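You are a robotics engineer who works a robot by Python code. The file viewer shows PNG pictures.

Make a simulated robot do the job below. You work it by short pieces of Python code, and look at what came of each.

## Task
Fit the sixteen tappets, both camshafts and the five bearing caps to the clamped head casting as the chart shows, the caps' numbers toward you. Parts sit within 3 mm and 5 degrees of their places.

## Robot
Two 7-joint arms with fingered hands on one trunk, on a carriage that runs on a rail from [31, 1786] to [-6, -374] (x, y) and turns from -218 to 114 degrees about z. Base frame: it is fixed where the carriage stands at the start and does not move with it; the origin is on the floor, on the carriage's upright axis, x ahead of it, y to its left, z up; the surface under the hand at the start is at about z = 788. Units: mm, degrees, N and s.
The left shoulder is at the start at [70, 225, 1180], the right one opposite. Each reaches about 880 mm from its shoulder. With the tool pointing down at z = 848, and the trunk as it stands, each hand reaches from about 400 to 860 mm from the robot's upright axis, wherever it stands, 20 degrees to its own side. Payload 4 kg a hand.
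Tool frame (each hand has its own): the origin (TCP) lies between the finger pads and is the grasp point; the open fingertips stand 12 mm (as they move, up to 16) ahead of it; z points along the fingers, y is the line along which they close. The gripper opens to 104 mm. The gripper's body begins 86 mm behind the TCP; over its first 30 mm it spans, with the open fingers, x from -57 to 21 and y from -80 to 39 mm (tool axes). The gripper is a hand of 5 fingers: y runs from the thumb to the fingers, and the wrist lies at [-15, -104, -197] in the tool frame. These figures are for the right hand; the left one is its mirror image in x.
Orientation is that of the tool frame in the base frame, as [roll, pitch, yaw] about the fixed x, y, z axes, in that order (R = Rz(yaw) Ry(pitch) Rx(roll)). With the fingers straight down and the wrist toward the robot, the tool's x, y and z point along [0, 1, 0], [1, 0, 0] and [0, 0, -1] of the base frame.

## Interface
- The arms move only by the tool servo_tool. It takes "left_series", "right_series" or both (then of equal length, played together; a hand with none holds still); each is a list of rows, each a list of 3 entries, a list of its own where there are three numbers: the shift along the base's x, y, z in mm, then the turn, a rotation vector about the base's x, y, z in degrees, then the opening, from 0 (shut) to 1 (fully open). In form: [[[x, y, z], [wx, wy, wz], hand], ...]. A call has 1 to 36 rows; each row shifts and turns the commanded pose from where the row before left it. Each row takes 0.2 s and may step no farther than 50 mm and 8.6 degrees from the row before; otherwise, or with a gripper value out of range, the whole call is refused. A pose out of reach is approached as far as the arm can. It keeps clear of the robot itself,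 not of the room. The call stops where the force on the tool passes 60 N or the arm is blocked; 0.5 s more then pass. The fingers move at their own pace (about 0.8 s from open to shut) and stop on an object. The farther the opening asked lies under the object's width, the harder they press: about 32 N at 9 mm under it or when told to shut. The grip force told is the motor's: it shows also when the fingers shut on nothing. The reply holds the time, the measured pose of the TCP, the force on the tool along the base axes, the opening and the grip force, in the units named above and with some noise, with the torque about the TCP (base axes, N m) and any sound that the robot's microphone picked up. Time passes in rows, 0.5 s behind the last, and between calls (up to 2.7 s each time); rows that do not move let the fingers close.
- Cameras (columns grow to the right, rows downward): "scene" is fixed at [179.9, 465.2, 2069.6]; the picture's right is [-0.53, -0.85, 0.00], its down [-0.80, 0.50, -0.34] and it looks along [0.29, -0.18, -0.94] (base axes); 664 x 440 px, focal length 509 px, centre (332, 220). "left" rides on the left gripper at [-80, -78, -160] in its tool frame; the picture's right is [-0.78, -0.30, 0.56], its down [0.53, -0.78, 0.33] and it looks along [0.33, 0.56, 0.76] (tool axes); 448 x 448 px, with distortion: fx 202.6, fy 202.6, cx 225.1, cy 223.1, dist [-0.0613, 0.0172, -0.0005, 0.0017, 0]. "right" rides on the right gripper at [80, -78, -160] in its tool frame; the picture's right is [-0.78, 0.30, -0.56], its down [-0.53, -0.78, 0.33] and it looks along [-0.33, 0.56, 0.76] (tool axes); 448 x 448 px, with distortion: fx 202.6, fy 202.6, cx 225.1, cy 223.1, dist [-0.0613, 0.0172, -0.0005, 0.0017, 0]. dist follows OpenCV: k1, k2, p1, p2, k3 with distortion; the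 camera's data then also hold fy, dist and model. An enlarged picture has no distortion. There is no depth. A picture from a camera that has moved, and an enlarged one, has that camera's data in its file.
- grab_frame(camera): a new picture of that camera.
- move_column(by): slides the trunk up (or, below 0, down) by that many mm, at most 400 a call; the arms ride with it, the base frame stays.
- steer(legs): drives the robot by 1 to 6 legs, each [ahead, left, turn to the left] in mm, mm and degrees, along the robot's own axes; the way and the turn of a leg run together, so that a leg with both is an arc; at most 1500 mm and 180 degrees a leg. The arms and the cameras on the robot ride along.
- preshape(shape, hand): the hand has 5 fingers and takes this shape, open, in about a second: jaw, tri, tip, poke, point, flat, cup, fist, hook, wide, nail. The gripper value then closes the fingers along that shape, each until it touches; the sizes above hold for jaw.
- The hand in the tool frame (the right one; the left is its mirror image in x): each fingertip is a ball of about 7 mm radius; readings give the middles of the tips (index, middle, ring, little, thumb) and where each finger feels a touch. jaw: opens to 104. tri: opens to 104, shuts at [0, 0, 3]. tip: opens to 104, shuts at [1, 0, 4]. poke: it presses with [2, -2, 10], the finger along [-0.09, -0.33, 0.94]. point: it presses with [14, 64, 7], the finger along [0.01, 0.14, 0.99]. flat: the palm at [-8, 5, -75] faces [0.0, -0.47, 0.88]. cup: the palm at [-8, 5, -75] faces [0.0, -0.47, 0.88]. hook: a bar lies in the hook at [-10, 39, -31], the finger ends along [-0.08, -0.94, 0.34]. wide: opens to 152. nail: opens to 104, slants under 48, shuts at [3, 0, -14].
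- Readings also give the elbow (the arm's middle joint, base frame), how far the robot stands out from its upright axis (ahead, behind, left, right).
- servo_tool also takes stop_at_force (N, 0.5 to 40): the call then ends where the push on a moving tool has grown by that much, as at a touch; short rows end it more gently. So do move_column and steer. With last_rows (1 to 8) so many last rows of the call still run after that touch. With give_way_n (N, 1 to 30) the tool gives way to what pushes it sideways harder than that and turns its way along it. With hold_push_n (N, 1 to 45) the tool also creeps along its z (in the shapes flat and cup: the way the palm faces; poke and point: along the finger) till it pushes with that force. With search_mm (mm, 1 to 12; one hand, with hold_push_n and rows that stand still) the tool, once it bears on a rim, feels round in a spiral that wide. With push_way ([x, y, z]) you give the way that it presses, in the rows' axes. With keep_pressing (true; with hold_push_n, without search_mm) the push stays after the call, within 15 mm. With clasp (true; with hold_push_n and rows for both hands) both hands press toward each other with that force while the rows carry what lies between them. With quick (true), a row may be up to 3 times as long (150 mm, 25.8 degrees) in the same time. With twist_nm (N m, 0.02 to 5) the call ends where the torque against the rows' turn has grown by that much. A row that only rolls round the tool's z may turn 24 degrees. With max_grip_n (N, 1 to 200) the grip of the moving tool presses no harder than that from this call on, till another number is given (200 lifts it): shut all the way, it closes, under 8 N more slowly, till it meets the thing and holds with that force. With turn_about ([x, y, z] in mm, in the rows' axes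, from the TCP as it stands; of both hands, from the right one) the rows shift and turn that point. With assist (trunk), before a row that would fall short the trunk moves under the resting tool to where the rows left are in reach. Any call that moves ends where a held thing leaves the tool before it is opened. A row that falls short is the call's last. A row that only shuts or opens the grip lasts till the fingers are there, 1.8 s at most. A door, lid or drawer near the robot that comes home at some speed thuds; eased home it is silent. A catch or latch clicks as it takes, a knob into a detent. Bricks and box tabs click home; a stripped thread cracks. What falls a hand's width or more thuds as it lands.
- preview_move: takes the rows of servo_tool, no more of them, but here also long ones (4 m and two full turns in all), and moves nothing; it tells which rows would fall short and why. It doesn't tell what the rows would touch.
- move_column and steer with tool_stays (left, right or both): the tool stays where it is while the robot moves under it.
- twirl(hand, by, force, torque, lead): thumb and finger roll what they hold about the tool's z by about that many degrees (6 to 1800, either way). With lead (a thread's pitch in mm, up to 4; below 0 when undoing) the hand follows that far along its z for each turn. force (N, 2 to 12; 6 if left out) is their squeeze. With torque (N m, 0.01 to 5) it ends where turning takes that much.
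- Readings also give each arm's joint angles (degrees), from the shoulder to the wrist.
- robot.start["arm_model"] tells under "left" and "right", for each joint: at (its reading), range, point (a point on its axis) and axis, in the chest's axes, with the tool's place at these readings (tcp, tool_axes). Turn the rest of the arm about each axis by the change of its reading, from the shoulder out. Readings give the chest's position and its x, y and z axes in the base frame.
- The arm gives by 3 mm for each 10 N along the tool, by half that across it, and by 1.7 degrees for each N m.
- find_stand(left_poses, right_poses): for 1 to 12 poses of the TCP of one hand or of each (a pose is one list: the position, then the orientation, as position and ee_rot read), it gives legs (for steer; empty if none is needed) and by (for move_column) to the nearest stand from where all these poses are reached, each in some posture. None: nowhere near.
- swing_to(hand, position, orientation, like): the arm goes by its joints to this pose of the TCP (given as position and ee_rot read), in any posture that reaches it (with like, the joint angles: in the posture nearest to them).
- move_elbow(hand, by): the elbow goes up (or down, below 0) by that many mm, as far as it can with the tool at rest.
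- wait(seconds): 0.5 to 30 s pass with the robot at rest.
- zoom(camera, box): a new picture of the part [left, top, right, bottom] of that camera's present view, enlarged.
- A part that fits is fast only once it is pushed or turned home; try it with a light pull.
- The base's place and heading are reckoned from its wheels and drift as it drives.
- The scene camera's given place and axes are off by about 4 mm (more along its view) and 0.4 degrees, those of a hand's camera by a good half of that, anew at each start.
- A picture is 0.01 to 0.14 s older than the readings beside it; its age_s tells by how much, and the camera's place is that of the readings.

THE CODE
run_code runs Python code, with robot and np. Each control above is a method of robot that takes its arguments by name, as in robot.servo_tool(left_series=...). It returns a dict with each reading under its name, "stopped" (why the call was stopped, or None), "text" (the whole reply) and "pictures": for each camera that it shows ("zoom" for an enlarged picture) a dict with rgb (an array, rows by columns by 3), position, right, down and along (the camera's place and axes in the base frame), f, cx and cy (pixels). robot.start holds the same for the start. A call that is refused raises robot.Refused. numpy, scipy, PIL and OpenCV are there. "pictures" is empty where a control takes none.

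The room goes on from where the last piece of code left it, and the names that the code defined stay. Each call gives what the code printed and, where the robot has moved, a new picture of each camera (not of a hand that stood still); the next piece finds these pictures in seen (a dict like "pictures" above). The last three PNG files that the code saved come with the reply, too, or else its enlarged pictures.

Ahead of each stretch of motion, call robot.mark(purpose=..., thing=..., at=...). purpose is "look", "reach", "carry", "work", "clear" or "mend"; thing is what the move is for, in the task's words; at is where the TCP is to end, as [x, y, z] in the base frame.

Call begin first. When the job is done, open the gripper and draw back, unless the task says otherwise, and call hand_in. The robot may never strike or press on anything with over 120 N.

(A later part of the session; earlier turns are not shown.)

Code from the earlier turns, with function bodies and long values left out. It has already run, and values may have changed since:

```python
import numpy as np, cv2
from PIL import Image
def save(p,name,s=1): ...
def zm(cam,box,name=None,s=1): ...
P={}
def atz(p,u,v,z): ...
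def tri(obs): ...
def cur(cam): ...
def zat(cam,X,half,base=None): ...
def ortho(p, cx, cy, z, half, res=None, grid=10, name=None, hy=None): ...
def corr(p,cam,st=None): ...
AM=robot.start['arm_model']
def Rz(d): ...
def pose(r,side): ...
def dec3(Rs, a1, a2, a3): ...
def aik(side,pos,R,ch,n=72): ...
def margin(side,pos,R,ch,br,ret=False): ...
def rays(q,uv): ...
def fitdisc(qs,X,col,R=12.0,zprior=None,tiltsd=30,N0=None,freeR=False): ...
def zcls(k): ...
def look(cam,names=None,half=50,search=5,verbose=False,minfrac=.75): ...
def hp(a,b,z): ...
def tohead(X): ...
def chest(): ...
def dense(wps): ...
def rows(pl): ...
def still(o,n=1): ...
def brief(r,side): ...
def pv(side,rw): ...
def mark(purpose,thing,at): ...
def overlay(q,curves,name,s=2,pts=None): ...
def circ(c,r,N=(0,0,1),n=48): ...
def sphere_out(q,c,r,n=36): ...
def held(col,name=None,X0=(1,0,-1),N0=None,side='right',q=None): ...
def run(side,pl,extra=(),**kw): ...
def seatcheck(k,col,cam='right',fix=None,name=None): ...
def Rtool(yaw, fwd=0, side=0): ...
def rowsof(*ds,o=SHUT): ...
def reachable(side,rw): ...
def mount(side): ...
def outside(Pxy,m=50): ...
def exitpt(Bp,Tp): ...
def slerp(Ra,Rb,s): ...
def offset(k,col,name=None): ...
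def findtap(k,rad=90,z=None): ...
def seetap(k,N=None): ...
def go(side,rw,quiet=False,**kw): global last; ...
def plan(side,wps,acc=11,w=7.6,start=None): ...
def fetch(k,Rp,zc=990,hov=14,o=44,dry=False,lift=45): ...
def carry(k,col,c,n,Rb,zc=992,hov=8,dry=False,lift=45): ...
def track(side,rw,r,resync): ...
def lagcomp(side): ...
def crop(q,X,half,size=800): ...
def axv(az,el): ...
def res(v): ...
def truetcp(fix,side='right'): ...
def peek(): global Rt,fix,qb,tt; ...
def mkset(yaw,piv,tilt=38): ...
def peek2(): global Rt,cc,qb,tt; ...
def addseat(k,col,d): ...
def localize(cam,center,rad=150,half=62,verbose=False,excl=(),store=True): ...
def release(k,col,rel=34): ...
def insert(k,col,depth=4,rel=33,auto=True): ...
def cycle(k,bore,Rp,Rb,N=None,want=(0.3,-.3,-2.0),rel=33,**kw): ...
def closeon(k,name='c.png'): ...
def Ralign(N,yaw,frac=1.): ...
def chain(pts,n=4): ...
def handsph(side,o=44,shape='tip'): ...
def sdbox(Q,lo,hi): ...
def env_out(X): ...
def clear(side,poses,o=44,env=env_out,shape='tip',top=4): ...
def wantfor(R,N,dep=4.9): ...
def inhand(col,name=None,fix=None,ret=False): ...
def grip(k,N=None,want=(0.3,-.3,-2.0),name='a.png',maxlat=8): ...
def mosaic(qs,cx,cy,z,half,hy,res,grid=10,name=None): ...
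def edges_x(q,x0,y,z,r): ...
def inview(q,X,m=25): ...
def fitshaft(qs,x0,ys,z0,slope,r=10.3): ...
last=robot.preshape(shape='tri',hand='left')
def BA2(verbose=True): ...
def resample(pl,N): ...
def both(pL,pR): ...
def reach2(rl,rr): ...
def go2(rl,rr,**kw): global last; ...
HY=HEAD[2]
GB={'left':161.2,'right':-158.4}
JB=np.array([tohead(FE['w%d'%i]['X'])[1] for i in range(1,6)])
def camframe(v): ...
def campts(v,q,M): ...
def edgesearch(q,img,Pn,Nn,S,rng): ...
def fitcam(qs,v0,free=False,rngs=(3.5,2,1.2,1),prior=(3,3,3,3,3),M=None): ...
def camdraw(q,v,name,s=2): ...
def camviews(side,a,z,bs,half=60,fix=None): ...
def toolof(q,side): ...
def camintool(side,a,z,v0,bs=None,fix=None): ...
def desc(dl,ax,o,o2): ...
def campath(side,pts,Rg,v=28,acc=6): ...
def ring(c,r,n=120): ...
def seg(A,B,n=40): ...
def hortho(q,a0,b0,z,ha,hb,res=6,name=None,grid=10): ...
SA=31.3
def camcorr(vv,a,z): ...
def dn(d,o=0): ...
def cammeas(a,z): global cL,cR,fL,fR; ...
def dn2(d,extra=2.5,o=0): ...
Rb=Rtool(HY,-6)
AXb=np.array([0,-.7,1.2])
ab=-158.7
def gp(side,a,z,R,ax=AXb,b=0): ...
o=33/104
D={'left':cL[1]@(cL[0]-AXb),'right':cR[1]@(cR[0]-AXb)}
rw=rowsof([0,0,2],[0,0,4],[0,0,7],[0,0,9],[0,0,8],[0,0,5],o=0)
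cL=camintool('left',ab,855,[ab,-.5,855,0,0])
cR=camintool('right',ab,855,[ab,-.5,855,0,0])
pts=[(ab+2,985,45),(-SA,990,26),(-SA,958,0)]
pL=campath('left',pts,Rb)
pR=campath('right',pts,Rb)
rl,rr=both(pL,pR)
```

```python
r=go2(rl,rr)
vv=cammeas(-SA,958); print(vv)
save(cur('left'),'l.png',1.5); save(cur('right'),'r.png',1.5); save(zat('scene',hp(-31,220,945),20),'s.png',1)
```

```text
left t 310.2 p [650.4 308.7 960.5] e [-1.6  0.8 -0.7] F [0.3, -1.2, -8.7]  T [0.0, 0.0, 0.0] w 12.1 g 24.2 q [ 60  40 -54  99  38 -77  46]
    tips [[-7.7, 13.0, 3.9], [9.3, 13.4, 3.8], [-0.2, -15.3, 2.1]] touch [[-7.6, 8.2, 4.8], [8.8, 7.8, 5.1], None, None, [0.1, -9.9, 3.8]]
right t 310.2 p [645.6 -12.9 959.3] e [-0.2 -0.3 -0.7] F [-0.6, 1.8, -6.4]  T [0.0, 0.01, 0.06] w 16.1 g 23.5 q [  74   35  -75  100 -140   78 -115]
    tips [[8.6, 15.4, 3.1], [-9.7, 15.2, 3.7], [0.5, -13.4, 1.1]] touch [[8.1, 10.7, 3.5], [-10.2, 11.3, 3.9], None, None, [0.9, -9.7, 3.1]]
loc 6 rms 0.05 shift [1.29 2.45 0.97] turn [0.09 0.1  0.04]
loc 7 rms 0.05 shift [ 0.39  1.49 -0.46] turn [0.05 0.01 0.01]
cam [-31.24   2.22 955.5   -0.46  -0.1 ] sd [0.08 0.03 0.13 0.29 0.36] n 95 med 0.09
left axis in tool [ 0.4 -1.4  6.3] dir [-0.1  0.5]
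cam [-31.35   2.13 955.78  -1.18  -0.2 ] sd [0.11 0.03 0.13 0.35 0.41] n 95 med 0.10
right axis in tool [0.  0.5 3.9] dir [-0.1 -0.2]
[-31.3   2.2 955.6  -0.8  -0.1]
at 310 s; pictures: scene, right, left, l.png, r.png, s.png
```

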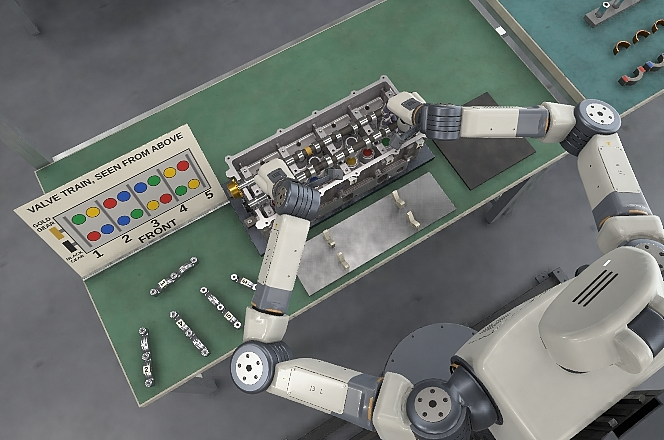

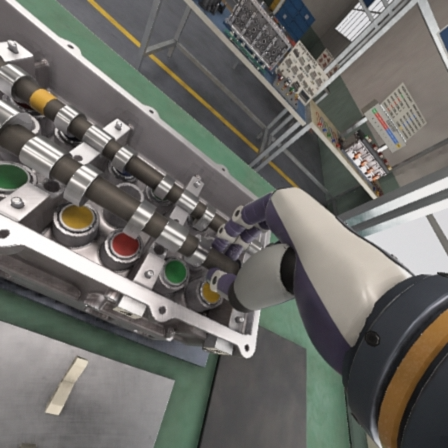

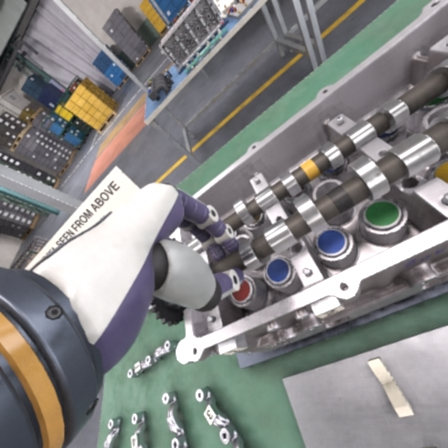

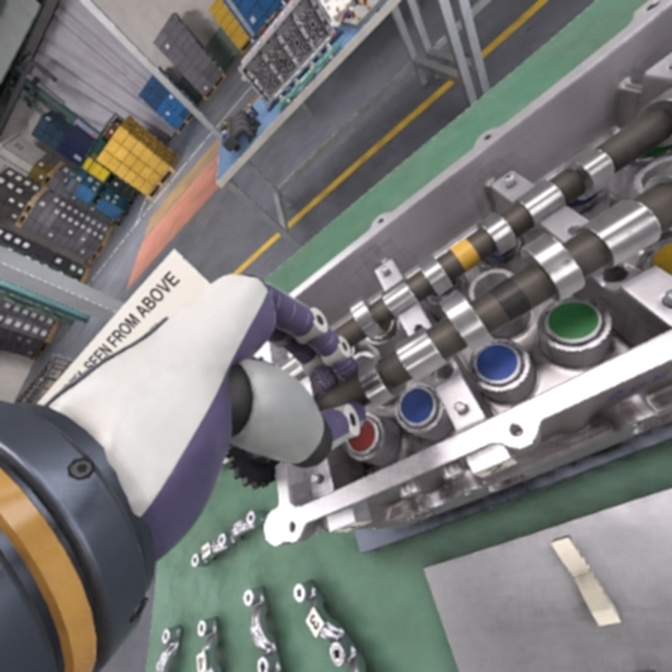

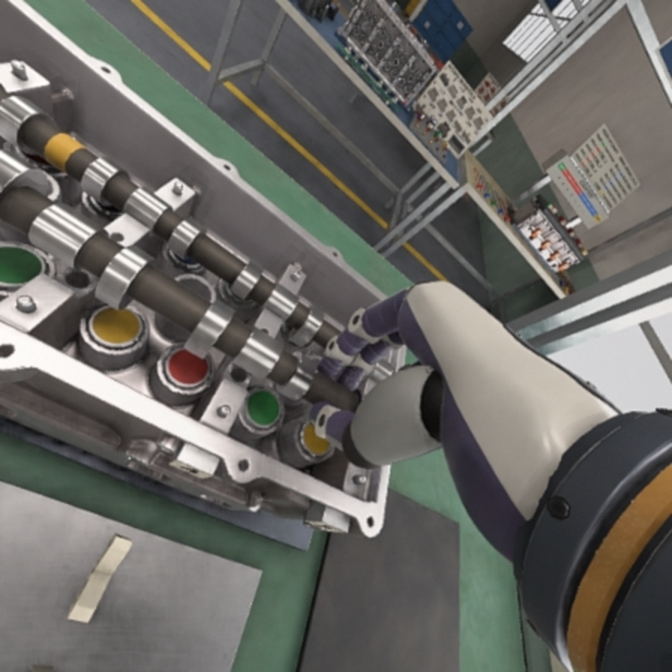

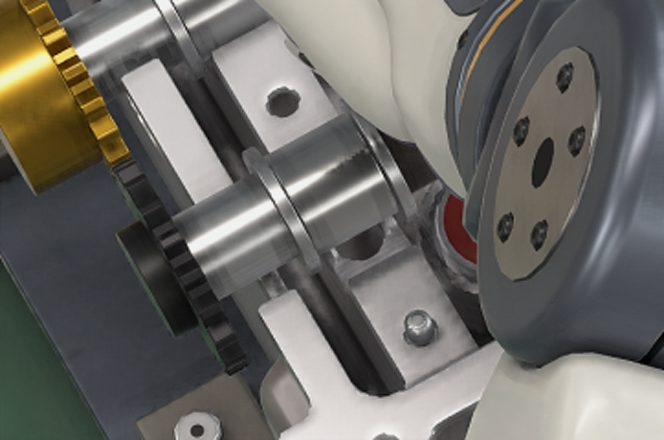

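```python
D=camcorr(vv,-SA,932.0); print(D)
def dn3(d,extra=1.8,o=0):
    lat=d*[1,1,0]; z=d[2]-extra
    return rowsof(lat+[0,0,z*.17],[0,0,z*.2],[0,0,z*.2],[0,0,z*.19],[0,0,z*.14],[0,0,z*.1],o=o)
r=go2(dn3(D['left']),dn3(D['right']),stop_at_force=10)
vv=cammeas(-SA,933); print(vv)
save(zat('left',hp(-20,140,932),70),'l.png',1.5); save(zat('right',hp(-20,-140,932),70),'r.png',1.5); save(zat('scene',hp(-31,220,935),20),'s.png',1)
```

```text
{'left': array([  0.5,  -2.2, -23.5]), 'right': array([ -0.6,  -2.2, -23.8])}
left t 310.9 p [651.6 309.6 967.4] e [0. 0. 0.] F [-0.4, 0.0, -0.8]  T [-0.03, -0.01, -0.03] w 0.0 g 11.6 q [ 60  40 -54  99  38 -78  45]
right t 310.9 p [644.3 -11.7 964.9] e [0. 0. 0.] F [-0.1, 0.4, 0.2]  T [0.0, -0.04, -0.01] w 6.4 g 23.7 q [  74   36  -75  100 -140   78 -115]
   > stopped in row 2 (left hand): the held thing left the tool; the commanded pose is now the measured one
loc 6 rms 0.02 shift [ 1.5  -0.19  0.29] turn [-0.17 -0.02 -0.05]
loc 7 rms 0.04 shift [ 0.29  0.92 -0.78] turn [-0.    0.02 -0.06]
cam [-31.41   0.69 931.12  -0.07   0.03] sd [0.09 0.03 0.13 0.21 0.34] n 93 med 0.08
left axis in tool [-1.9 -3.8 36. ] dir [0.  0.2]
cam [-31.6    0.61 931.66  -0.08   0.13] sd [0.08 0.03 0.14 0.23 0.36] n 89 med 0.10
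right axis in tool [-0.7 -2.7 33.5] dir [ 0.1 -0.3]
[-31.5   0.6 931.4  -0.1   0.1]
at 311 s; pictures: scene, right, left, l.png, r.png, s.png
```

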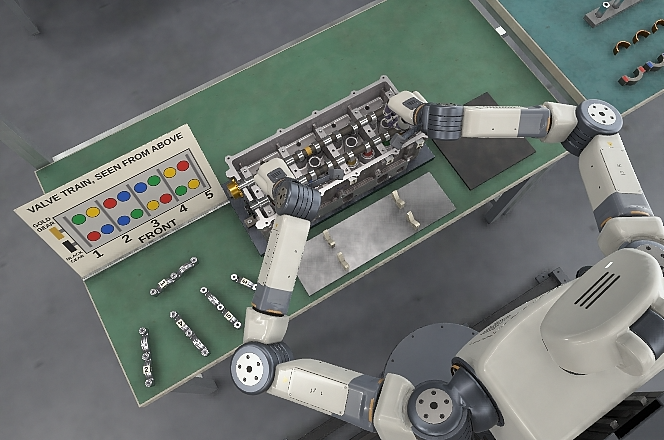

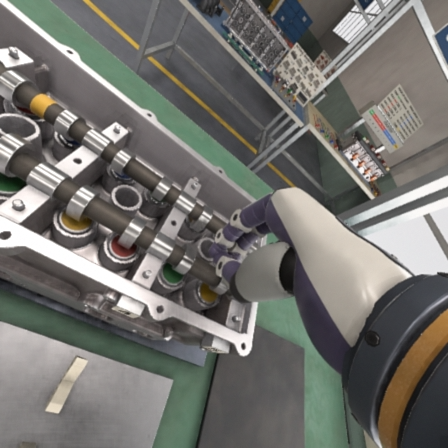

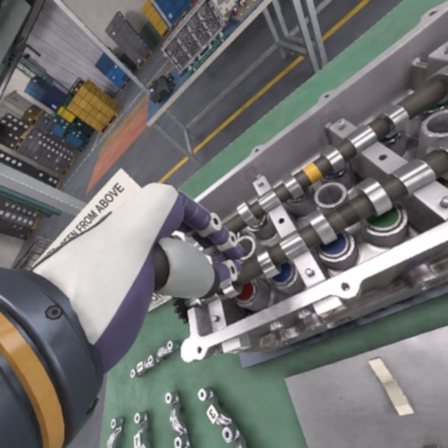

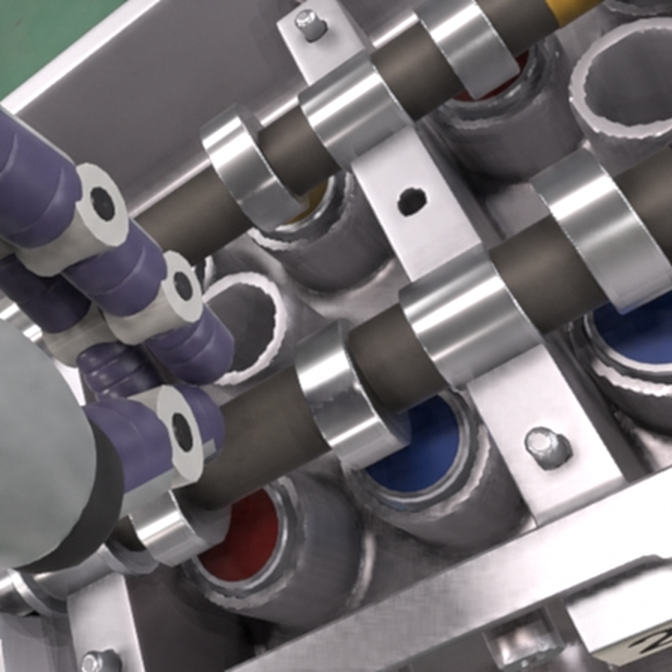

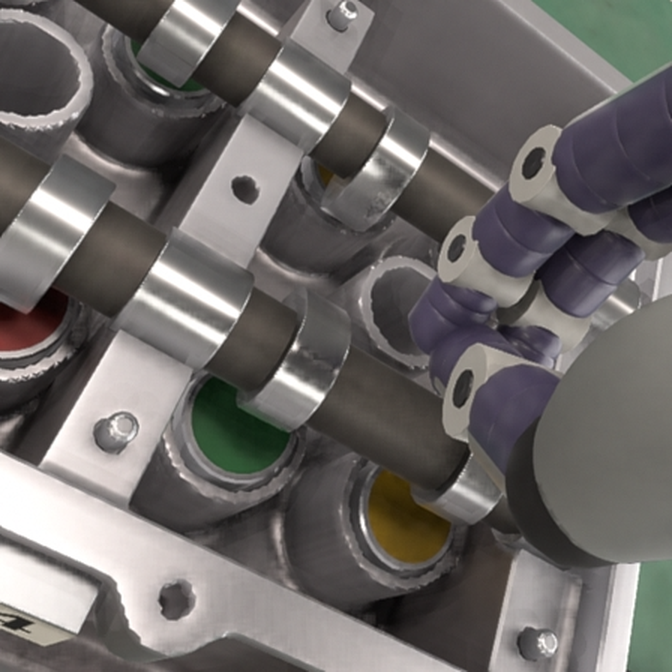

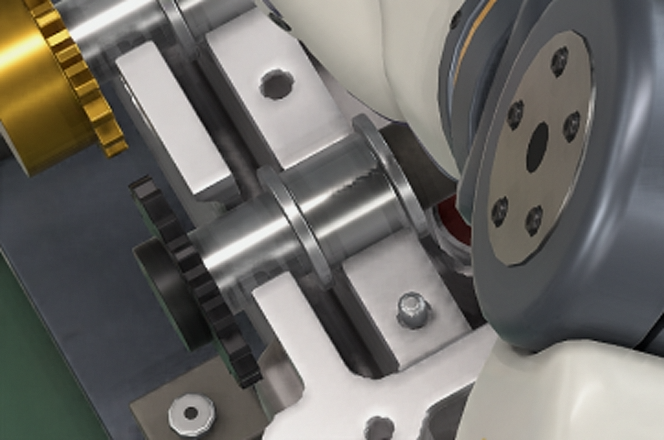

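```python
P['capL1']=[corr(zm('left',b),'left') for b in([115,325,190,400],[180,373,255,448],[140,373,215,448],[90,373,165,448])]
im=np.vstack([np.hstack([P['capL1'][0]['rgb'],P['capL1'][1]['rgb']]),np.hstack([P['capL1'][2]['rgb'],P['capL1'][3]['rgb']])]); Image.fromarray(im.astype(np.uint8)).save('c1.png')
P['capS1']=[corr(zm('scene',b),'scene') for b in([120,240,230,313],[160,275,270,348],[110,315,220,388])]
Image.fromarray(np.vstack([q['rgb'] for q in P['capS1']]).astype(np.uint8)).save('c2.png')
zm('scene',[215,60,440,230],'s.png',1.8)
```

```text
at 311 s; pictures: c1.png, c2.png, s.png
```

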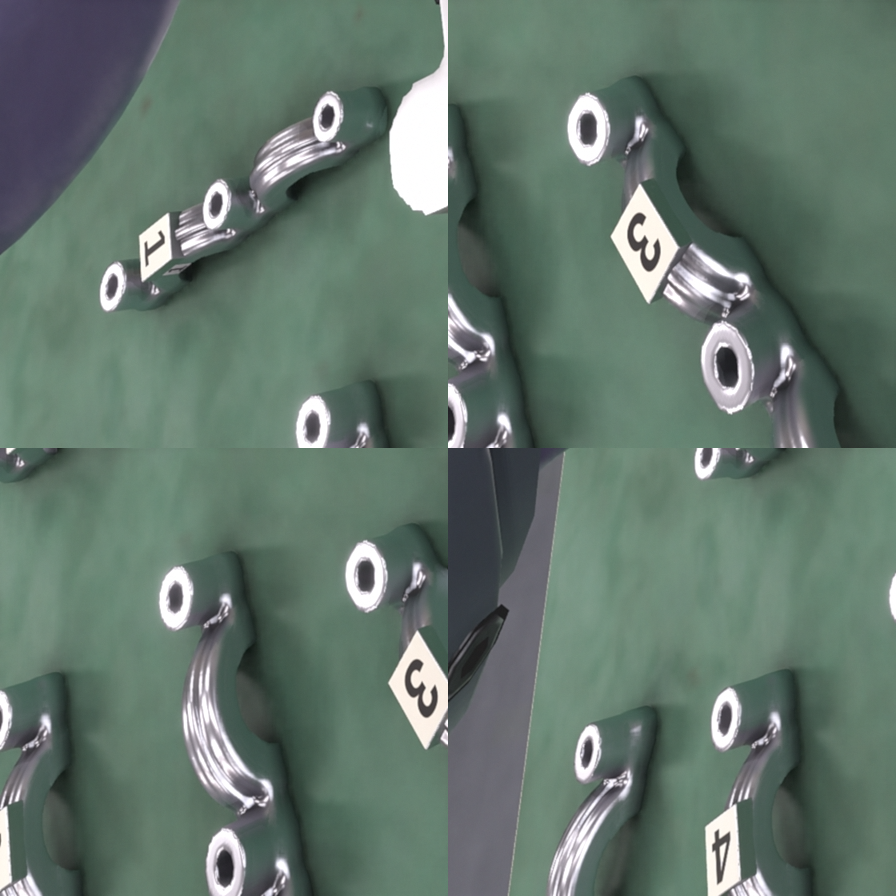

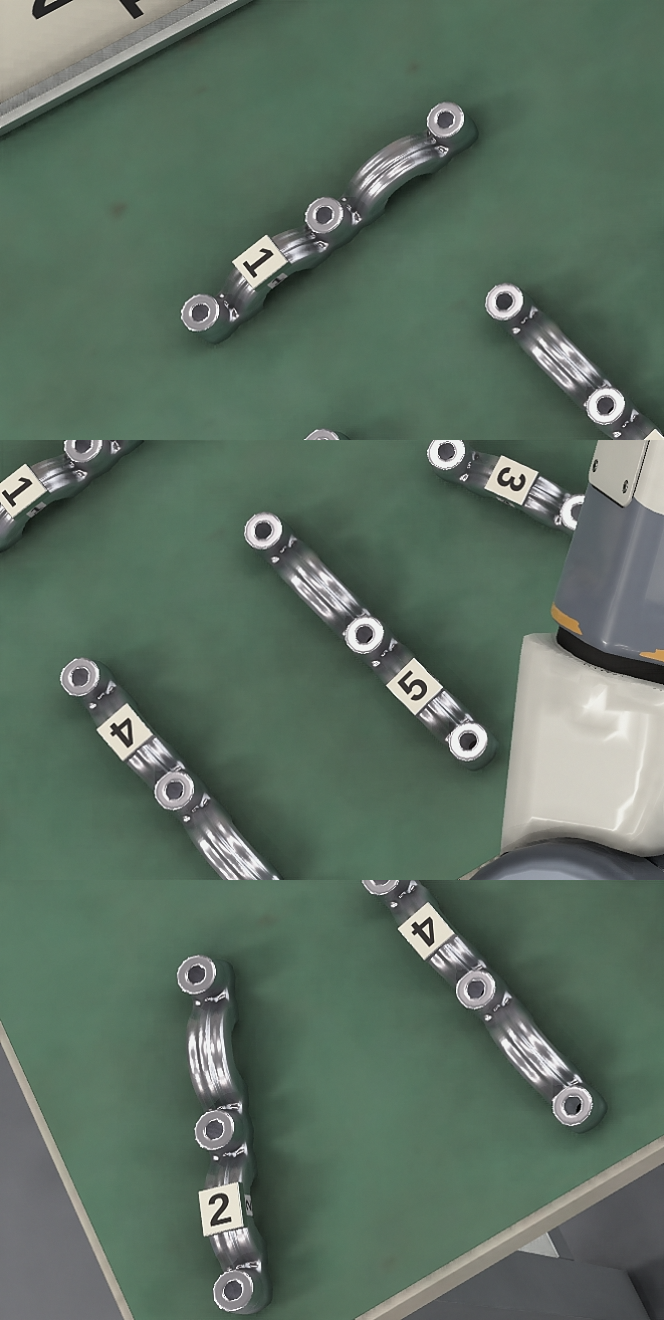

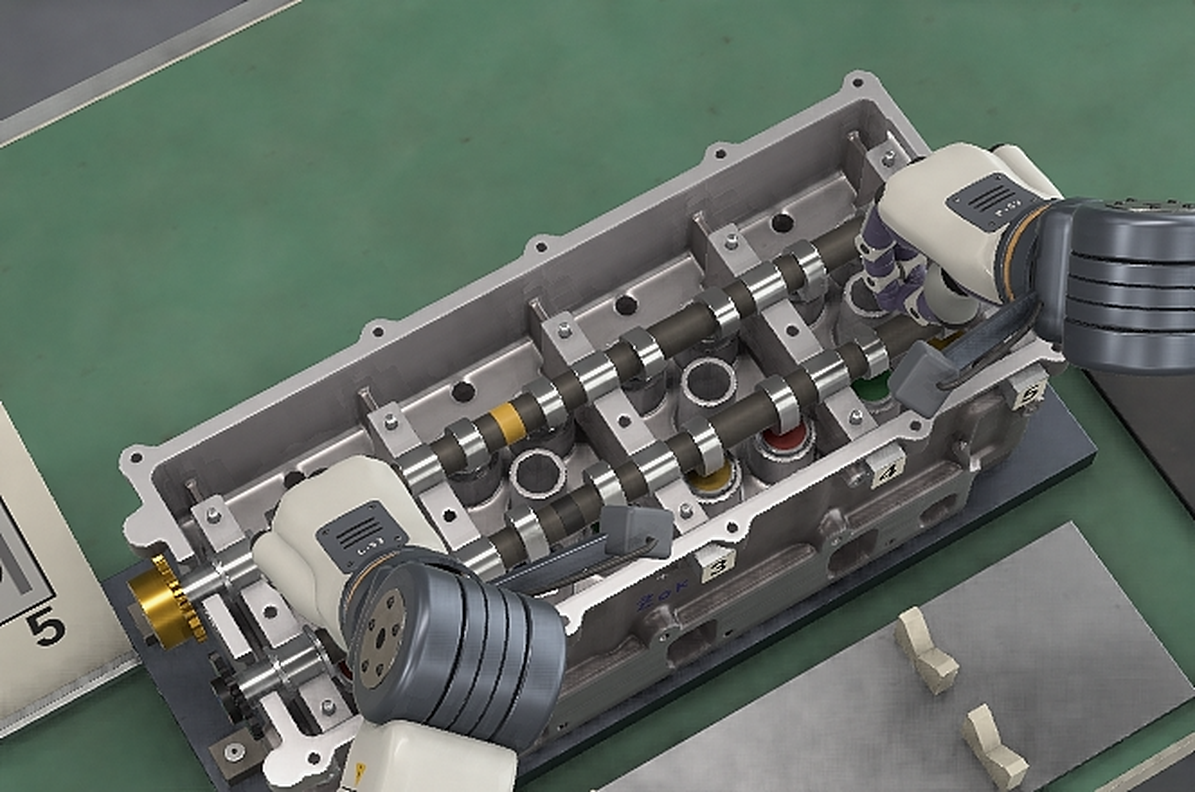

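```python
S_,L_=P['capS1'],P['capL1']
prs=[((S_[0],(200,313)),(L_[0],(114,286))),((S_[0],(324,215)),(L_[0],(217,204))),((S_[0],(446,120)),(L_[0],(328,117))),((S_[1],(263,91)),(L_[2],(176,149))),((S_[1],(364,195)),(L_[2],(227,422))),((S_[1],(446,12)),(L_[1],(140,129))),((S_[2],(196,94)),(L_[3],(141,305))),((S_[1],(80,237)),(L_[3],(278,270)))]
for p_ in prs:
    try: print(tri([p_[0],p_[1]]))
    except Exception as e: print(e); break
```

```text
not enough values to unpack (expected 3, got 2)
at 311 s; pictures: none, as the robot has not moved
```

```python
for p_ in prs: print(tri([(p_[0][0],*p_[0][1]),(p_[1][0],*p_[1][1])]))
qS=corr(P['capsS'],'scene') ; print(qS['rgb'].shape)
ortho(qS,545,580,810,170,hy=200,grid=20,name='o.png');
```

```text
(array([639.7, 704.8, 805.3]), [0.7, 0.7])
(array([649.8, 642.6, 805.6]), [0.7, 0.7])
(array([659.6, 580.3, 805.7]), [0.7, 0.7])
(array([576.8, 595.3, 805.6]), [0.5, 0.5])
(array([515.5, 579.8, 805.4]), [1.0, 1.0])
(array([565.8, 514.6, 805.6]), [0.6, 0.6])
(array([566.1, 767.9, 805.8]), [0.9, 0.9])
(array([562.4, 686.7, 805.8]), [0.6, 0.6])
(440, 664, 3)
at 311 s; pictures: o.png
```

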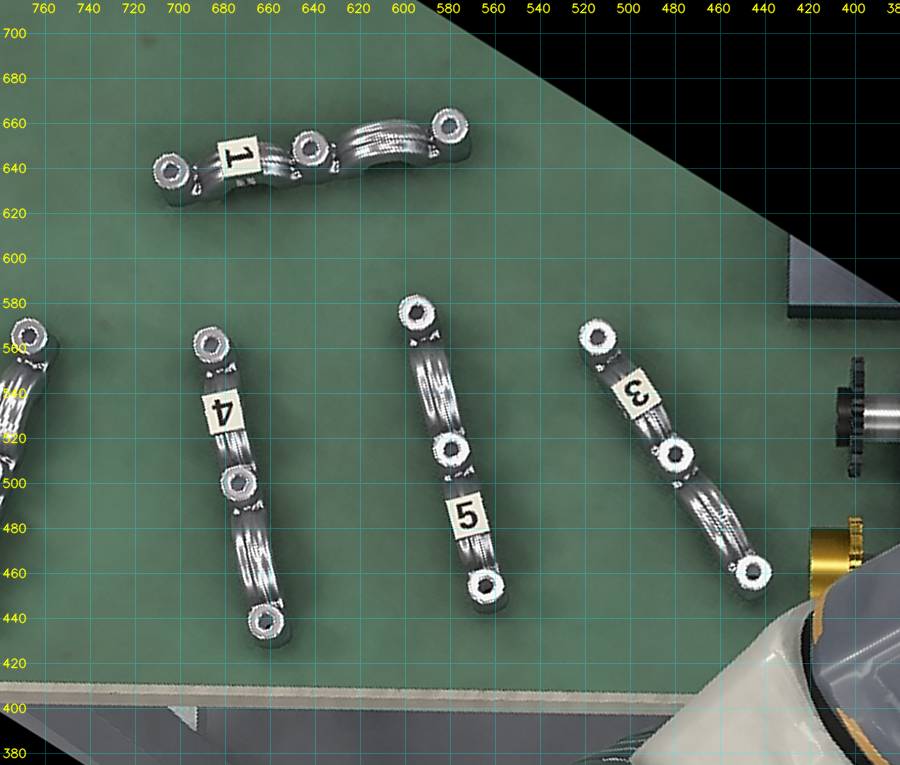

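```python
ZB=805.6
CAP={}
def capfrom(q,un,uf):
    A=atz(q,*un,ZB); B_=atz(q,*uf,ZB); d=B_-A; return dict(c=(A+B_)/2,yaw=np.degrees(np.arctan2(d[1],d[0])),L=np.linalg.norm(d))
CAP[1]=capfrom(S_[0],(200,313),(446,120)); CAP[5]=capfrom(S_[1],(468,302),(263,91)); CAP[2]=capfrom(S_[2],(233,411),(196,94))
A=atz(S_[1],80,237,ZB); B_=atz(S_[2],573,227,ZB); d=B_-A; CAP[4]=dict(c=(A+B_)/2,yaw=np.degrees(np.arctan2(d[1],d[0])),L=np.linalg.norm(d))
CAP[3]=dict(c=np.array([513.6,480.,ZB]),yaw=-146.6,L=126)
print(CAP)
print(np.array(AM['left']['range']))
def chest(y,h,z=1181): return (y*.01713+.4,y,z,h)
import time; t0=time.time()
for n_ in range(1,6):
    for psi in(-91,89):
        pk=CAP[n_]['c']-[0,0,3]; yk=(psi+CAP[n_]['yaw']-HY+180)%360-180; pl=hp(0,JB[n_-1],953)
        print('cap',n_,'place yaw',psi,'pick yaw %.0f'%yk)
        for h in(-40,-20,0,20,40):
            print('   h',h,' '.join('%4d:%3d/%3d'%(y,margin('left',pk,Rtool(yk),chest(y,h),-1),margin('left',pl,Rtool(psi),chest(y,h),-1)) for y in(-100,0,110,200,300,400,500)))
print(time.time()-t0)
```

```text
{1: {'c': array([650.4, 642.6, 805.6]), 'yaw': np.float64(-80.86689915070721), 'L': np.float64(126.06980271440607)}, 5: {'c': array([516.3, 580.1, 805.6]), 'yaw': np.float64(14.163719649901141), 'L': np.float64(125.83919892709478)}, 2: {'c': array([507.3, 788.1, 805.6]), 'yaw': np.float64(-18.390673279308135), 'L': np.float64(126.20004866515836)}, 4: {'c': array([501.1, 674.8, 805.6]), 'yaw': np.float64(-168.94679336038686), 'L': np.float64(126.25132480405654)}, 3: {'c': array([513.6, 480. , 805.6]), 'yaw': -146.6, 'L': 126}}
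[[ -66.  170.]
 [ -23.  147.]
 [-147.  147.]
 [   2.  144.]
 [-164.  164.]
 [-115.  115.]
 [-172.  172.]]
cap 1 place yaw -91 pick yaw -171
   h -40 -100:-99/-99    0:-99/ 26  110:-99/ 35  200:-99/ 37  300: 20/ 47  400: 21/ 53  500: 26/ 57
   h -20 -100:-99/-99    0:-99/ 28  110:-99/ 36  200:-99/ 41  300:  9/ 47  400: 14/ 50  500: 20/ 49
   h 0 -100:-99/-99    0:-99/-99  110:-99/ 31  200:-99/ 37  300:-99/ 38  400:-99/ 24  500:-99/-99
   h 20 -100:-99/-99    0:-99/-99  110:-99/-99  200:-99/-99  300:-99/-99  400:-99/-99  500:-99/-99
   h 40 -100:-99/-99    0:-99/-99  110:-99/-99  200:-99/-99  300:-99/-99  400:-99/-99  500:-99/-99
cap 1 place yaw 89 pick yaw 9
   h -40 -100:-99/ 49    0: 30/ 36  110: 45/ 29  200: 43/ 23  300: 40/ 13  400: 31/ 12  500: 27/ 12
   h -20 -100:-99/ 31    0: 39/ 21  110: 58/ 16  200: 54/ 16  300: 45/ 15  400: 39/ 14  500: 39/-99
   h 0 -100:-99/ 27    0: 18/ 24  110: 58/ 21  200: 69/ 19  300: 59/-98  400: 55/-99  500: 50/-99
   h 20 -100:-99/-99    0:-99/-99  110: 22/-99  200: 47/-99  300: 43/-99  400: 36/-99  500: 25/-99
   h 40 -100:-99/-99    0:-99/-99  110:-99/-99  200:-99/-99  300:-99/-99  400:-98/-99  500:-98/-99
cap 2 place yaw -91 pick yaw -108
   h -40 -100:-99/ 27    0:-99/ 35  110:-99/ 38  200:-99/ 48  300: 20/ 53  400: 25/ 57  500: 27/ 58
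   h -20 -100:-99/ 28    0:-99/ 36  110:-99/ 42  200:-99/ 47  300: 30/ 50  400: 38/ 48  500: 44/ 29
   h 0 -100:-99/-99    0:-99/ 30  110:-99/ 38  200:-99/ 37  300: 27/ 23  400: 36/-99  500: 42/-99
   h 20 -100:-99/-99    0:-99/-99  110:-99/-99  200:-99/-99  300:-99/-99  400: 29/-99  500: 37/-99
   h 40 -100:-99/-99    0:-99/-99  110:-99/-99  200:-99/-99  300:-99/-99  400:-99/-99  500:-99/-99
cap 2 place yaw 89 pick yaw 72
   h -40 -100:-99/ 35    0: 26/ 29  110: 43/ 22  200: 40/ 12  300: 34/ 13  400: 21/ 11  500: 14/-99
   h -20 -100:-99/ 20    0: 43/ 16  110: 48/ 15  200: 44/ 15  300: 34/ 14  400: 26/-99  500: 22/-99
   h 0 -100:-99/ 23    0: 36/ 21  110: 56/ 18  200: 46/-98  300: 36/-99  400: 28/-99  500: 24/-99
   h 20 -100:-99/-99    0:-99/-99  110: 49/-99  200: 46/-99  300: 37/-99  400: 32/-99  500: 28/-99
   h 40 -100:-99/-99    0:-99/-99  110:-99/-99  200: 28/-99  300: 29/-99  400: 24/-99  500: 15/-99
cap 3 place yaw -91 pick yaw 123
   h -40 -100: 42/ 35    0: 43/ 38  110: 31/ 49  200: 23/ 54  300: 12/ 57  400: 17/ 58  500: 21/ 46
   h -20 -100: 39/ 37    0: 27/ 42  110: 16/ 48  200: -3/ 50  300:  5/ 47  400: 11/ 27  500: 13/-99
   h 0 -100: 28/ 31    0: 20/ 38  110:  8/ 35  200:  0/ 21  300: -4/-99  400:  0/-99  500: -2/-99
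   h 20 -100: 27/-99    0: 23/-99  110: 18/-99  200: 11/-99  300:  5/-99  400:-98/-99  500:-99/-99
   h 40 -100:-99/-99    0:-99/-99  110:-99/-99  200:-99/-99  300:-99/-99  400:-99/-99  500:-99/-99
cap 3 place yaw 89 pick yaw -57
   h -40 -100: 28/ 29    0: 25/ 22  110: 26/ 11  200: 29/ 13  300: 21/ 11  400: 15/-99  500: 15/-99
   h -20 -100: 35/ 16    0: 34/ 15  110: 38/ 16  200: 34/ 13  300: 26/-99  400: 24/-99  500: 27/-99
   h 0 -100: 40/ 21    0: 51/ 18  110: 54/-98  200: 45/-99  300: 39/-99  400: 39/-99  500: 43/-99
   h 20 -100:-99/-99    0: 48/-99  110: 58/-99  200: 58/-99  300: 50/-99  400: 39/-99  500: 25/-99
   h 40 -100:-99/-99    0:-99/-99  110: 26/-99  200: 26/-99  300: 20/-99  400:-98/-99  500:-98/-99
cap 4 place yaw -91 pick yaw 101
   h -40 -100: 26/ 38    0: 42/ 49  110: 43/ 54  200: 37/ 57  300: 27/ 58  400: 19/ 44  500:  4/-99
   h -20 -100: 39/ 43    0: 51/ 47  110: 39/ 51  200: 26/ 46  300: 15/ 25  400:  4/-99  500: -2/-99
   h 0 -100: 26/ 38    0: 40/ 35  110: 31/ 18  200: 25/-99  300: 17/-99  400:  8/-99  500:  1/-99
   h 20 -100:-99/-99    0: 32/-99  110: 33/-99  200: 27/-99  300: 25/-99  400: 18/-99  500: 12/-99
   h 40 -100:-99/-99    0:-99/-99  110:-99/-99  200: 16/-99  300:-98/-99  400:-98/-99  500:-98/-99
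cap 4 place yaw 89 pick yaw -79
   h -40 -100:-99/ 22    0:-99/ 11  110: 20/ 13  200: 21/ 12  300: 20/-99  400: 24/-99  500: 25/-99
   h -20 -100:-99/ 15    0:-99/ 16  110: 31/ 12  200: 30/-99  300: 34/-99  400: 39/-99  500: 31/-99
   h 0 -100:-99/ 18    0:-99/-98  110: 31/-99  200: 41/-99  300: 50/-99  400: 50/-99  500: 44/-99
   h 20 -100:-99/-99    0:-99/-99  110:-99/-99  200: 36/-99  300: 45/-99  400: 54/-99  500: 47/-99
   h 40 -100:-99/-99    0:-99/-99  110:-99/-99  200:-99/-99  300:-99/-99  400: 20/-99  500: 16/-99
cap 5 place yaw -91 pick yaw -76
   h -40 -100:-99/ 49    0:-99/ 54  110: 21/ 58  200: 21/ 58  300: 25/ 42  400: 27/-99  500: 21/-99
   h -20 -100:-99/ 48    0: 29/ 50  110: 33/ 43  200: 37/ 24  300: 41/-99  400: 33/-99  500: 30/-99
   h 0 -100:-99/ 35    0: 15/ 19  110: 42/-99  200: 51/-99  300: 53/-99  400: 47/-99  500: 46/-99
   h 20 -100:-99/-99    0:-99/-99  110: 32/-99  200: 45/-99  300: 53/-99  400: 46/-99  500: 36/-99
   h 40 -100:-99/-99    0:-99/-99  110:-99/-99  200:-99/-99  300: 17/-99  400: 14/-99  500:-98/-99
cap 5 place yaw 89 pick yaw 104
   h -40 -100: 44/ 11    0: 43/ 13  110: 39/ 11  200: 30/-99  300: 19/-99  400:  7/-99  500:  7/-99
   h -20 -100: 50/ 16    0: 40/ 12  110: 26/-99  200: 15/-99  300:  4/-99  400: -4/-99  500:  0/-99
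   h 0 -100: 41/-98    0: 33/-99  110: 27/-99  200: 18/-99  300:  9/-99  400:  2/-99  500:  0/-99
   h 20 -100:-99/-99    0: 33/-99  110: 28/-99  200: 24/-99  300: 19/-99  400: 14/-99  500:-98/-99
   h 40 -100:-99/-99    0:-99/-99  110:-98/-99  200:-98/-99  300:-98/-99  400:-98/-99  500:-99/-99
1.4635272026062012
at 311 s; pictures: none, as the robot has not moved
```

```python
res_=[]
def capopt(n_,psi,ch,fwd=0):
    yk=(psi+CAP[n_]['yaw']-HY+180)%360-180; pk=CAP[n_]['c']-[0,0,3]; pl=hp(0,JB[n_-1],953)
    m=[]
    for p_,y_ in((pk,yk),(pl,psi)):
        m.append(margin('left',p_,Rtool(y_,fwd),ch,-1))
        if m[-1]<0: return m[-1]
    m+= [margin('left',pk+[0,0,120],Rtool(yk,fwd),ch,-1),margin('left',pl+[0,0,50],Rtool(psi,fwd),ch,-1)]
    return min(m)
for z in(1100,1140,1181,1230):
    for h in(-50,-42,-35,-28,-20,-12):
        for y in range(-60,401,40):
            ch=chest(y,h,z); M_=[[capopt(n_,psi,ch) for psi in(-91,89)] for n_ in range(1,6)]
            res_.append((min(max(m) for m in M_),z,h,y,np.round(M_).astype(int).tolist()))
res_.sort(key=lambda t:-t[0])
for t in res_[:25]: print('%.0f'%t[0],t[1:])
print([t for t in res_ if t[1]==1181][:8])
print('teal corner',atz(corr(cur('scene'),'scene'),608,125,783))
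```

```text
23 (1181, -35, 20, [[-99, 30], [-99, 23], [37, 14], [46, -99], [23, 11]])
22 (1181, -42, 20, [[-99, 36], [-99, 27], [39, 20], [42, -99], [22, 10]])
22 (1181, -35, 60, [[-99, 26], [-99, 22], [33, 12], [46, -99], [24, 11]])
21 (1230, -35, 20, [[-99, 31], [-99, 21], [36, 14], [46, -99], [24, 14]])
21 (1140, -42, 60, [[-99, 31], [-99, 22], [34, 15], [40, -99], [21, 7]])
20 (1140, -35, 20, [[-99, 30], [-99, 20], [36, 15], [44, -99], [22, 8]])
20 (1100, -42, 60, [[-99, 32], [-99, 21], [34, 14], [41, -99], [20, 5]])
20 (1230, -42, 60, [[-99, 32], [-99, 24], [37, 14], [42, -99], [20, 13]])
20 (1181, -42, 60, [[-99, 32], [-99, 25], [34, 19], [40, -99], [20, 10]])
20 (1181, -42, 100, [[-99, 28], [-99, 22], [30, 14], [41, 10], [20, 10]])
20 (1100, -35, 20, [[-99, 30], [-99, 20], [33, 13], [40, -99], [20, 7]])
19 (1230, -42, 100, [[-99, 30], [-99, 21], [32, 14], [43, -99], [19, 11]])
19 (1140, -42, 20, [[-99, 36], [-99, 25], [37, 19], [39, -99], [19, 7]])
19 (1181, -42, 140, [[-99, 26], [-99, 19], [27, 12], [39, 9], [19, 8]])
19 (1140, -42, 100, [[-99, 28], [-99, 20], [29, 14], [42, 7], [19, 7]])
18 (1140, -35, 60, [[-99, 26], [-99, 18], [33, 12], [46, -99], [24, 8]])
18 (1100, -42, 100, [[-99, 27], [-99, 18], [29, 11], [43, 4], [19, 4]])
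18 (1230, -12, 60, [[-99, 20], [-99, 18], [13, 18], [41, -99], [36, -99]])
18 (1140, -28, -20, [[-99, 28], [-99, 20], [36, 12], [42, -99], [18, 10]])
18 (1100, -50, 140, [[-99, 32], [-99, 21], [26, 13], [40, 6], [18, 3]])
18 (1140, -42, 140, [[-99, 24], [-99, 18], [26, 11], [39, 8], [18, 5]])
17 (1230, -50, 300, [[17, 17], [18, 9], [20, 11], [21, 9], [18, -99]])
17 (1230, -20, 60, [[-99, 18], [-99, 17], [20, 17], [40, -99], [27, -99]])
17 (1181, -42, 180, [[-99, 24], [-99, 17], [25, 8], [33, 9], [18, 4]])
17 (1140, -35, 100, [[-99, 22], [-99, 17], [27, 9], [44, 9], [22, 6]])
[(np.float64(22.9475876737023), 1181, -35, 20, [[-99, 30], [-99, 23], [37, 14], [46, -99], [23, 11]]), (np.float64(21.68041777839403), 1181, -42, 20, [[-99, 36], [-99, 27], [39, 20], [42, -99], [22, 10]]), (np.float64(21.648261449258882), 1181, -35, 60, [[-99, 26], [-99, 22], [33, 12], [46, -99], [24, 11]]), (np.float64(19.85670395846813), 1181, -42, 60, [[-99, 32], [-99, 25], [34, 19], [40, -99], [20, 10]]), (np.float64(19.721499781487864), 1181, -42, 100, [[-99, 28], [-99, 22], [30, 14], [41, 10], [20, 10]]), (np.float64(18.940939461415724), 1181, -42, 140, [[-99, 26], [-99, 19], [27, 12], [39, 9], [19, 8]]), (np.float64(17.20582416981557), 1181, -42, 180, [[-99, 24], [-99, 17], [25, 8], [33, 9], [18, 4]]), (np.float64(17.079701347540436), 1181, -35, 100, [[-99, 24], [-99, 17], [29, 10], [45, 12], [23, 9]])]
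teal corner [ 395.5 -610.3  783. ]
at 311 s; pictures: none, as the robot has not moved
```

```python
OPT={1:89,2:89,3:-91,4:-91,5:-91}
ch=chest(35,-35)
for n_ in range(1,6):
    psi=OPT[n_]; yk=(psi+CAP[n_]['yaw']-HY+180)%360-180; pk=CAP[n_]['c']-[0,0,3]; pl=hp(0,JB[n_-1],953)
    print('cap',n_)
    for t in(0,.01,.25,.5,.75,1):
        p_=pk+(pl-pk)*t; p_[2]=pk[2] if t==0 else (953 if t==1 else (900 if t==.01 else 1000)); y_=yk+(psi-yk)*t
        m,Q=margin('left',p_,Rtool(y_),ch,-1,True)
        r_=aik('left',p_,Rtool(y_),ch)
        if r_ is None: print('   none',p_,y_); continue
        ok=(r_[1]>3)&(r_[0][:,5]<0)&(r_[0][:,1]>-10); el=r_[0][ok][:,7:]
        print('   t',t,'yaw %.0f m %.0f'%(y_,m),np.round(Q).astype(int),'elbow z range',(el[:,2].min().round(),el[:,2].max().round()) if ok.any() else None)
```

```text
cap 1
   t 0 yaw 9 m 50 [-14  50  74  52  47 -65 -34 306 428 981] elbow z range (np.float64(967.0), np.float64(1207.0))
   t 0.01 yaw 10 m 41 [  80   56  105   62  -51  -74  -83  494  324 1145] elbow z range (np.float64(987.0), np.float64(1288.0))
   t 0.25 yaw 29 m 54 [ 109   38   93   85  -71  -60  -69  515  223 1261] elbow z range (np.float64(983.0), np.float64(1396.0))
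   t 0.5 yaw 49 m 46 [ 114   23  100   95  -85  -39  -45  503  142 1303] elbow z range (np.float64(959.0), np.float64(1420.0))
   t 0.75 yaw 69 m 36 [  68   13   70   97  -71  -79    2  491   80 1063] elbow z range (np.float64(957.0), np.float64(1424.0))
   t 1 yaw 89 m 31 [ -22  116  -10   92   86  -81  132  423  388 1311] elbow z range (np.float64(948.0), np.float64(1385.0))
cap 2
   t 0 yaw 72 m 50 [-13  46  96  52   0 -64  15 293 422 967] elbow z range (np.float64(965.0), np.float64(1209.0))
   t 0.01 yaw 72 m 48 [ 122   70   97   63  -97  -30  -34  444  398 1231] elbow z range (np.float64(985.0), np.float64(1290.0))
   t 0.25 yaw 76 m 55 [ 112   41   91   89  -91  -41  -26  509  245 1271] elbow z range (np.float64(972.0), np.float64(1407.0))
   t 0.5 yaw 80 m 42 [ 119   21  102  102 -116  -27    2  491  138 1330] elbow z range (np.float64(950.0), np.float64(1433.0))
   t 0.75 yaw 85 m 29 [   8  117  -31  104   81  -86  127  361  434 1326] elbow z range (np.float64(960.0), np.float64(1436.0))
   t 1 yaw 89 m 25 [ -41  120   14   94   89  -89  143  460  343 1303] elbow z range (np.float64(955.0), np.float64(1374.0))
cap 3
   t 0 yaw 123 m 36 [  72   13  110   98 -100  -53   55  495   79 1073] elbow z range (np.float64(869.0), np.float64(1302.0))
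   t 0.01 yaw 121 m 38 [  97   15  108  106 -123  -42   55  513   84 1212] elbow z range (np.float64(909.0), np.float64(1383.0))
   t 0.25 yaw 70 m 19 [  59  119  -68  125   65  -93  116  262  501 1266] elbow z range (np.float64(933.0), np.float64(1472.0))
   t 0.5 yaw 16 m 16 [ 140  122 -117  128   49  -97   50  275  481 1048] elbow z range (np.float64(957.0), np.float64(1476.0))
   t 0.75 yaw -37 m 31 [ 119  109 -108  113   83  -65    3  313  492 1131] elbow z range (np.float64(946.0), np.float64(1453.0))
   t 1 yaw -91 m 45 [  50   82  -50   84  117  -70  -61  426  421 1151] elbow z range (np.float64(979.0), np.float64(1369.0))
cap 4
   t 0 yaw 101 m 45 [ 33  34 102  79 -55 -68  25 424 264 951] elbow z range (np.float64(904.0), np.float64(1268.0))
   t 0.01 yaw 99 m 48 [  58   39   99   87  -70  -64    9  493  247 1046] elbow z range (np.float64(927.0), np.float64(1347.0))
   t 0.25 yaw 53 m 29 [ 140   25   99  115  -73  -24  -80  441  201 1408] elbow z range (np.float64(937.0), np.float64(1453.0))
   t 0.5 yaw 5 m 21 [ 113  126  -97  123   63  -77   37  215  511 1107] elbow z range (np.float64(942.0), np.float64(1470.0))
   t 0.75 yaw -43 m 30 [ 123  106 -113  114   85  -65    1  329  485 1134] elbow z range (np.float64(946.0), np.float64(1455.0))
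   t 1 yaw -91 m 51 [  75   72  -76   86  113  -63  -49  468  370 1155] elbow z range (np.float64(964.0), np.float64(1358.0))
cap 5
   t 0 yaw -76 m 24 [ 126  121 -123   46  112  -91 -113  258  495 1076] elbow z range (np.float64(1001.0), np.float64(1192.0))
   t 0.01 yaw -76 m 27 [  93  119 -107   57  133  -88 -109  240  515 1168] elbow z range (np.float64(1053.0), np.float64(1276.0))
   t 0.25 yaw -80 m 26 [  95  121  -89   88  123  -87  -77  233  516 1168] elbow z range (np.float64(1049.0), np.float64(1404.0))
   t 0.5 yaw -83 m 39 [  94  108  -90  101  121  -73  -59  309  497 1176] elbow z range (np.float64(996.0), np.float64(1431.0))
   t 0.75 yaw -87 m 45 [  43   82  -35   99  109  -70  -41  421  425 1151] elbow z range (np.float64(985.0), np.float64(1423.0))
   t 1 yaw -91 m 55 [  82   59  -84   82  109  -59  -40  505  299 1158] elbow z range (np.float64(965.0), np.float64(1333.0))
at 311 s; pictures: none, as the robot has not moved
```

```python
m_=AM['left']; SH=np.array(m_['point'][1])
def swmap(p_,R_,ch,br=-1):
    out=np.full(72,-50.); r_=aik('left',p_,R_,ch)
    if r_ is None: return out-50
    Q,mg=r_; Sw=np.array(ch[:3])+Rz(ch[3])@SH; Ww=p_+R_@np.array([15,-104,-197.]); w_=Ww-Sw; w_/=np.linalg.norm(w_)
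    dn_=np.array([0,0,-1.]); dn_-=w_*(dn_@w_); dn_/=np.linalg.norm(dn_); ou=np.cross(w_,dn_)
    e=Q[:,7:]-Sw; ang=np.degrees(np.arctan2(e@ou,e@dn_)); k=((ang+180)/5).astype(int)%72
    for kk,mm,q_ in zip(k,mg,Q):
        if q_[5]*br>0 and q_[1]>-23: out[kk]=max(out[kk],mm)
    return out
def seqposes(order,opt):
    L=[]; prev=None
    for n_ in order:
        psi=opt[n_]; yk=(psi+CAP[n_]['yaw']-HY+180)%360-180; pk=CAP[n_]['c']-[0,0,3]; pl=hp(0,JB[n_-1],953)
        if prev is None: prev=(hp(-31,161,965),0)
        for (A,ya),(B_,yb) in((prev,(pk,yk)),((pk,yk),(pl,psi))):
            for t in np.linspace(0,1,24):
                s_=np.clip((t-.12)/.76,0,1); p_=A+(B_-A)*s_; hz=1000
                p_[2]=A[2]+(hz-A[2])*min(1,t/.35) if t<.5 else B_[2]+(hz-B_[2])*min(1,(1-t)/.35)
                L.append((p_,ya+(yb-ya)*s_))
        prev=(pl,psi)
    return L
def swimg(ch,order,opt):
    Mm=np.array([swmap(p_,Rtool(y_),ch) for p_,y_ in seqposes(order,opt)]).T
    im=np.zeros(Mm.shape+(3,),np.uint8); im[Mm>0]=(200,60,0); im[Mm>8]=(230,200,0); im[Mm>18]=(60,200,60); im[Mm>30]=(160,255,160); im[Mm<-90]=(0,0,120)
    im=cv2.resize(im,None,fx=5,fy=4,interpolation=cv2.INTER_NEAREST)
    for i in range(2*len(order)): cv2.line(im,(i*120,0),(i*120,288),(255,255,255) if i%2==0 else (0,255,255),1)
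    for a_ in(-90,0,90): cv2.line(im,(0,int((a_+180)/5*4)),(im.shape[1],int((a_+180)/5*4)),(120,120,255),1)
    cv2.putText(im,str((round(ch[1]),ch[3],order)),(4,14),0,.5,(255,255,255),1)
    return im
Image.fromarray(np.vstack([swimg(chest(35,-35),[2,1,3,4,5],OPT),swimg(chest(35,-22),[2,1,3,4,5],OPT),swimg(chest(300,-40),[2,1,3,4,5],{k:-91 for k in OPT})])).save('sw.png')
# present swivel
Sw=np.array([1.7,105.7,1181.5])+SH; p_,R_=pose(last,'left'); Ww=p_+R_@np.array([15,-104,-197.]); w_=(Ww-Sw)/np.linalg.norm(Ww-Sw); dn_=np.array([0,0,-1.]); dn_-=w_*(dn_@w_); dn_/=np.linalg.norm(dn_); e=np.array(last['left_elbow'])-Sw
print('swivel now',np.degrees(np.arctan2(e@np.cross(w_,dn_),e@dn_)),last['left_elbow'],last['right_elbow'])
```

```text
swivel now 63.66932154707504 [307.2, 544.0, 1059.2] [357.0, -296.1, 1109.5]
at 311 s; pictures: sw.png
```

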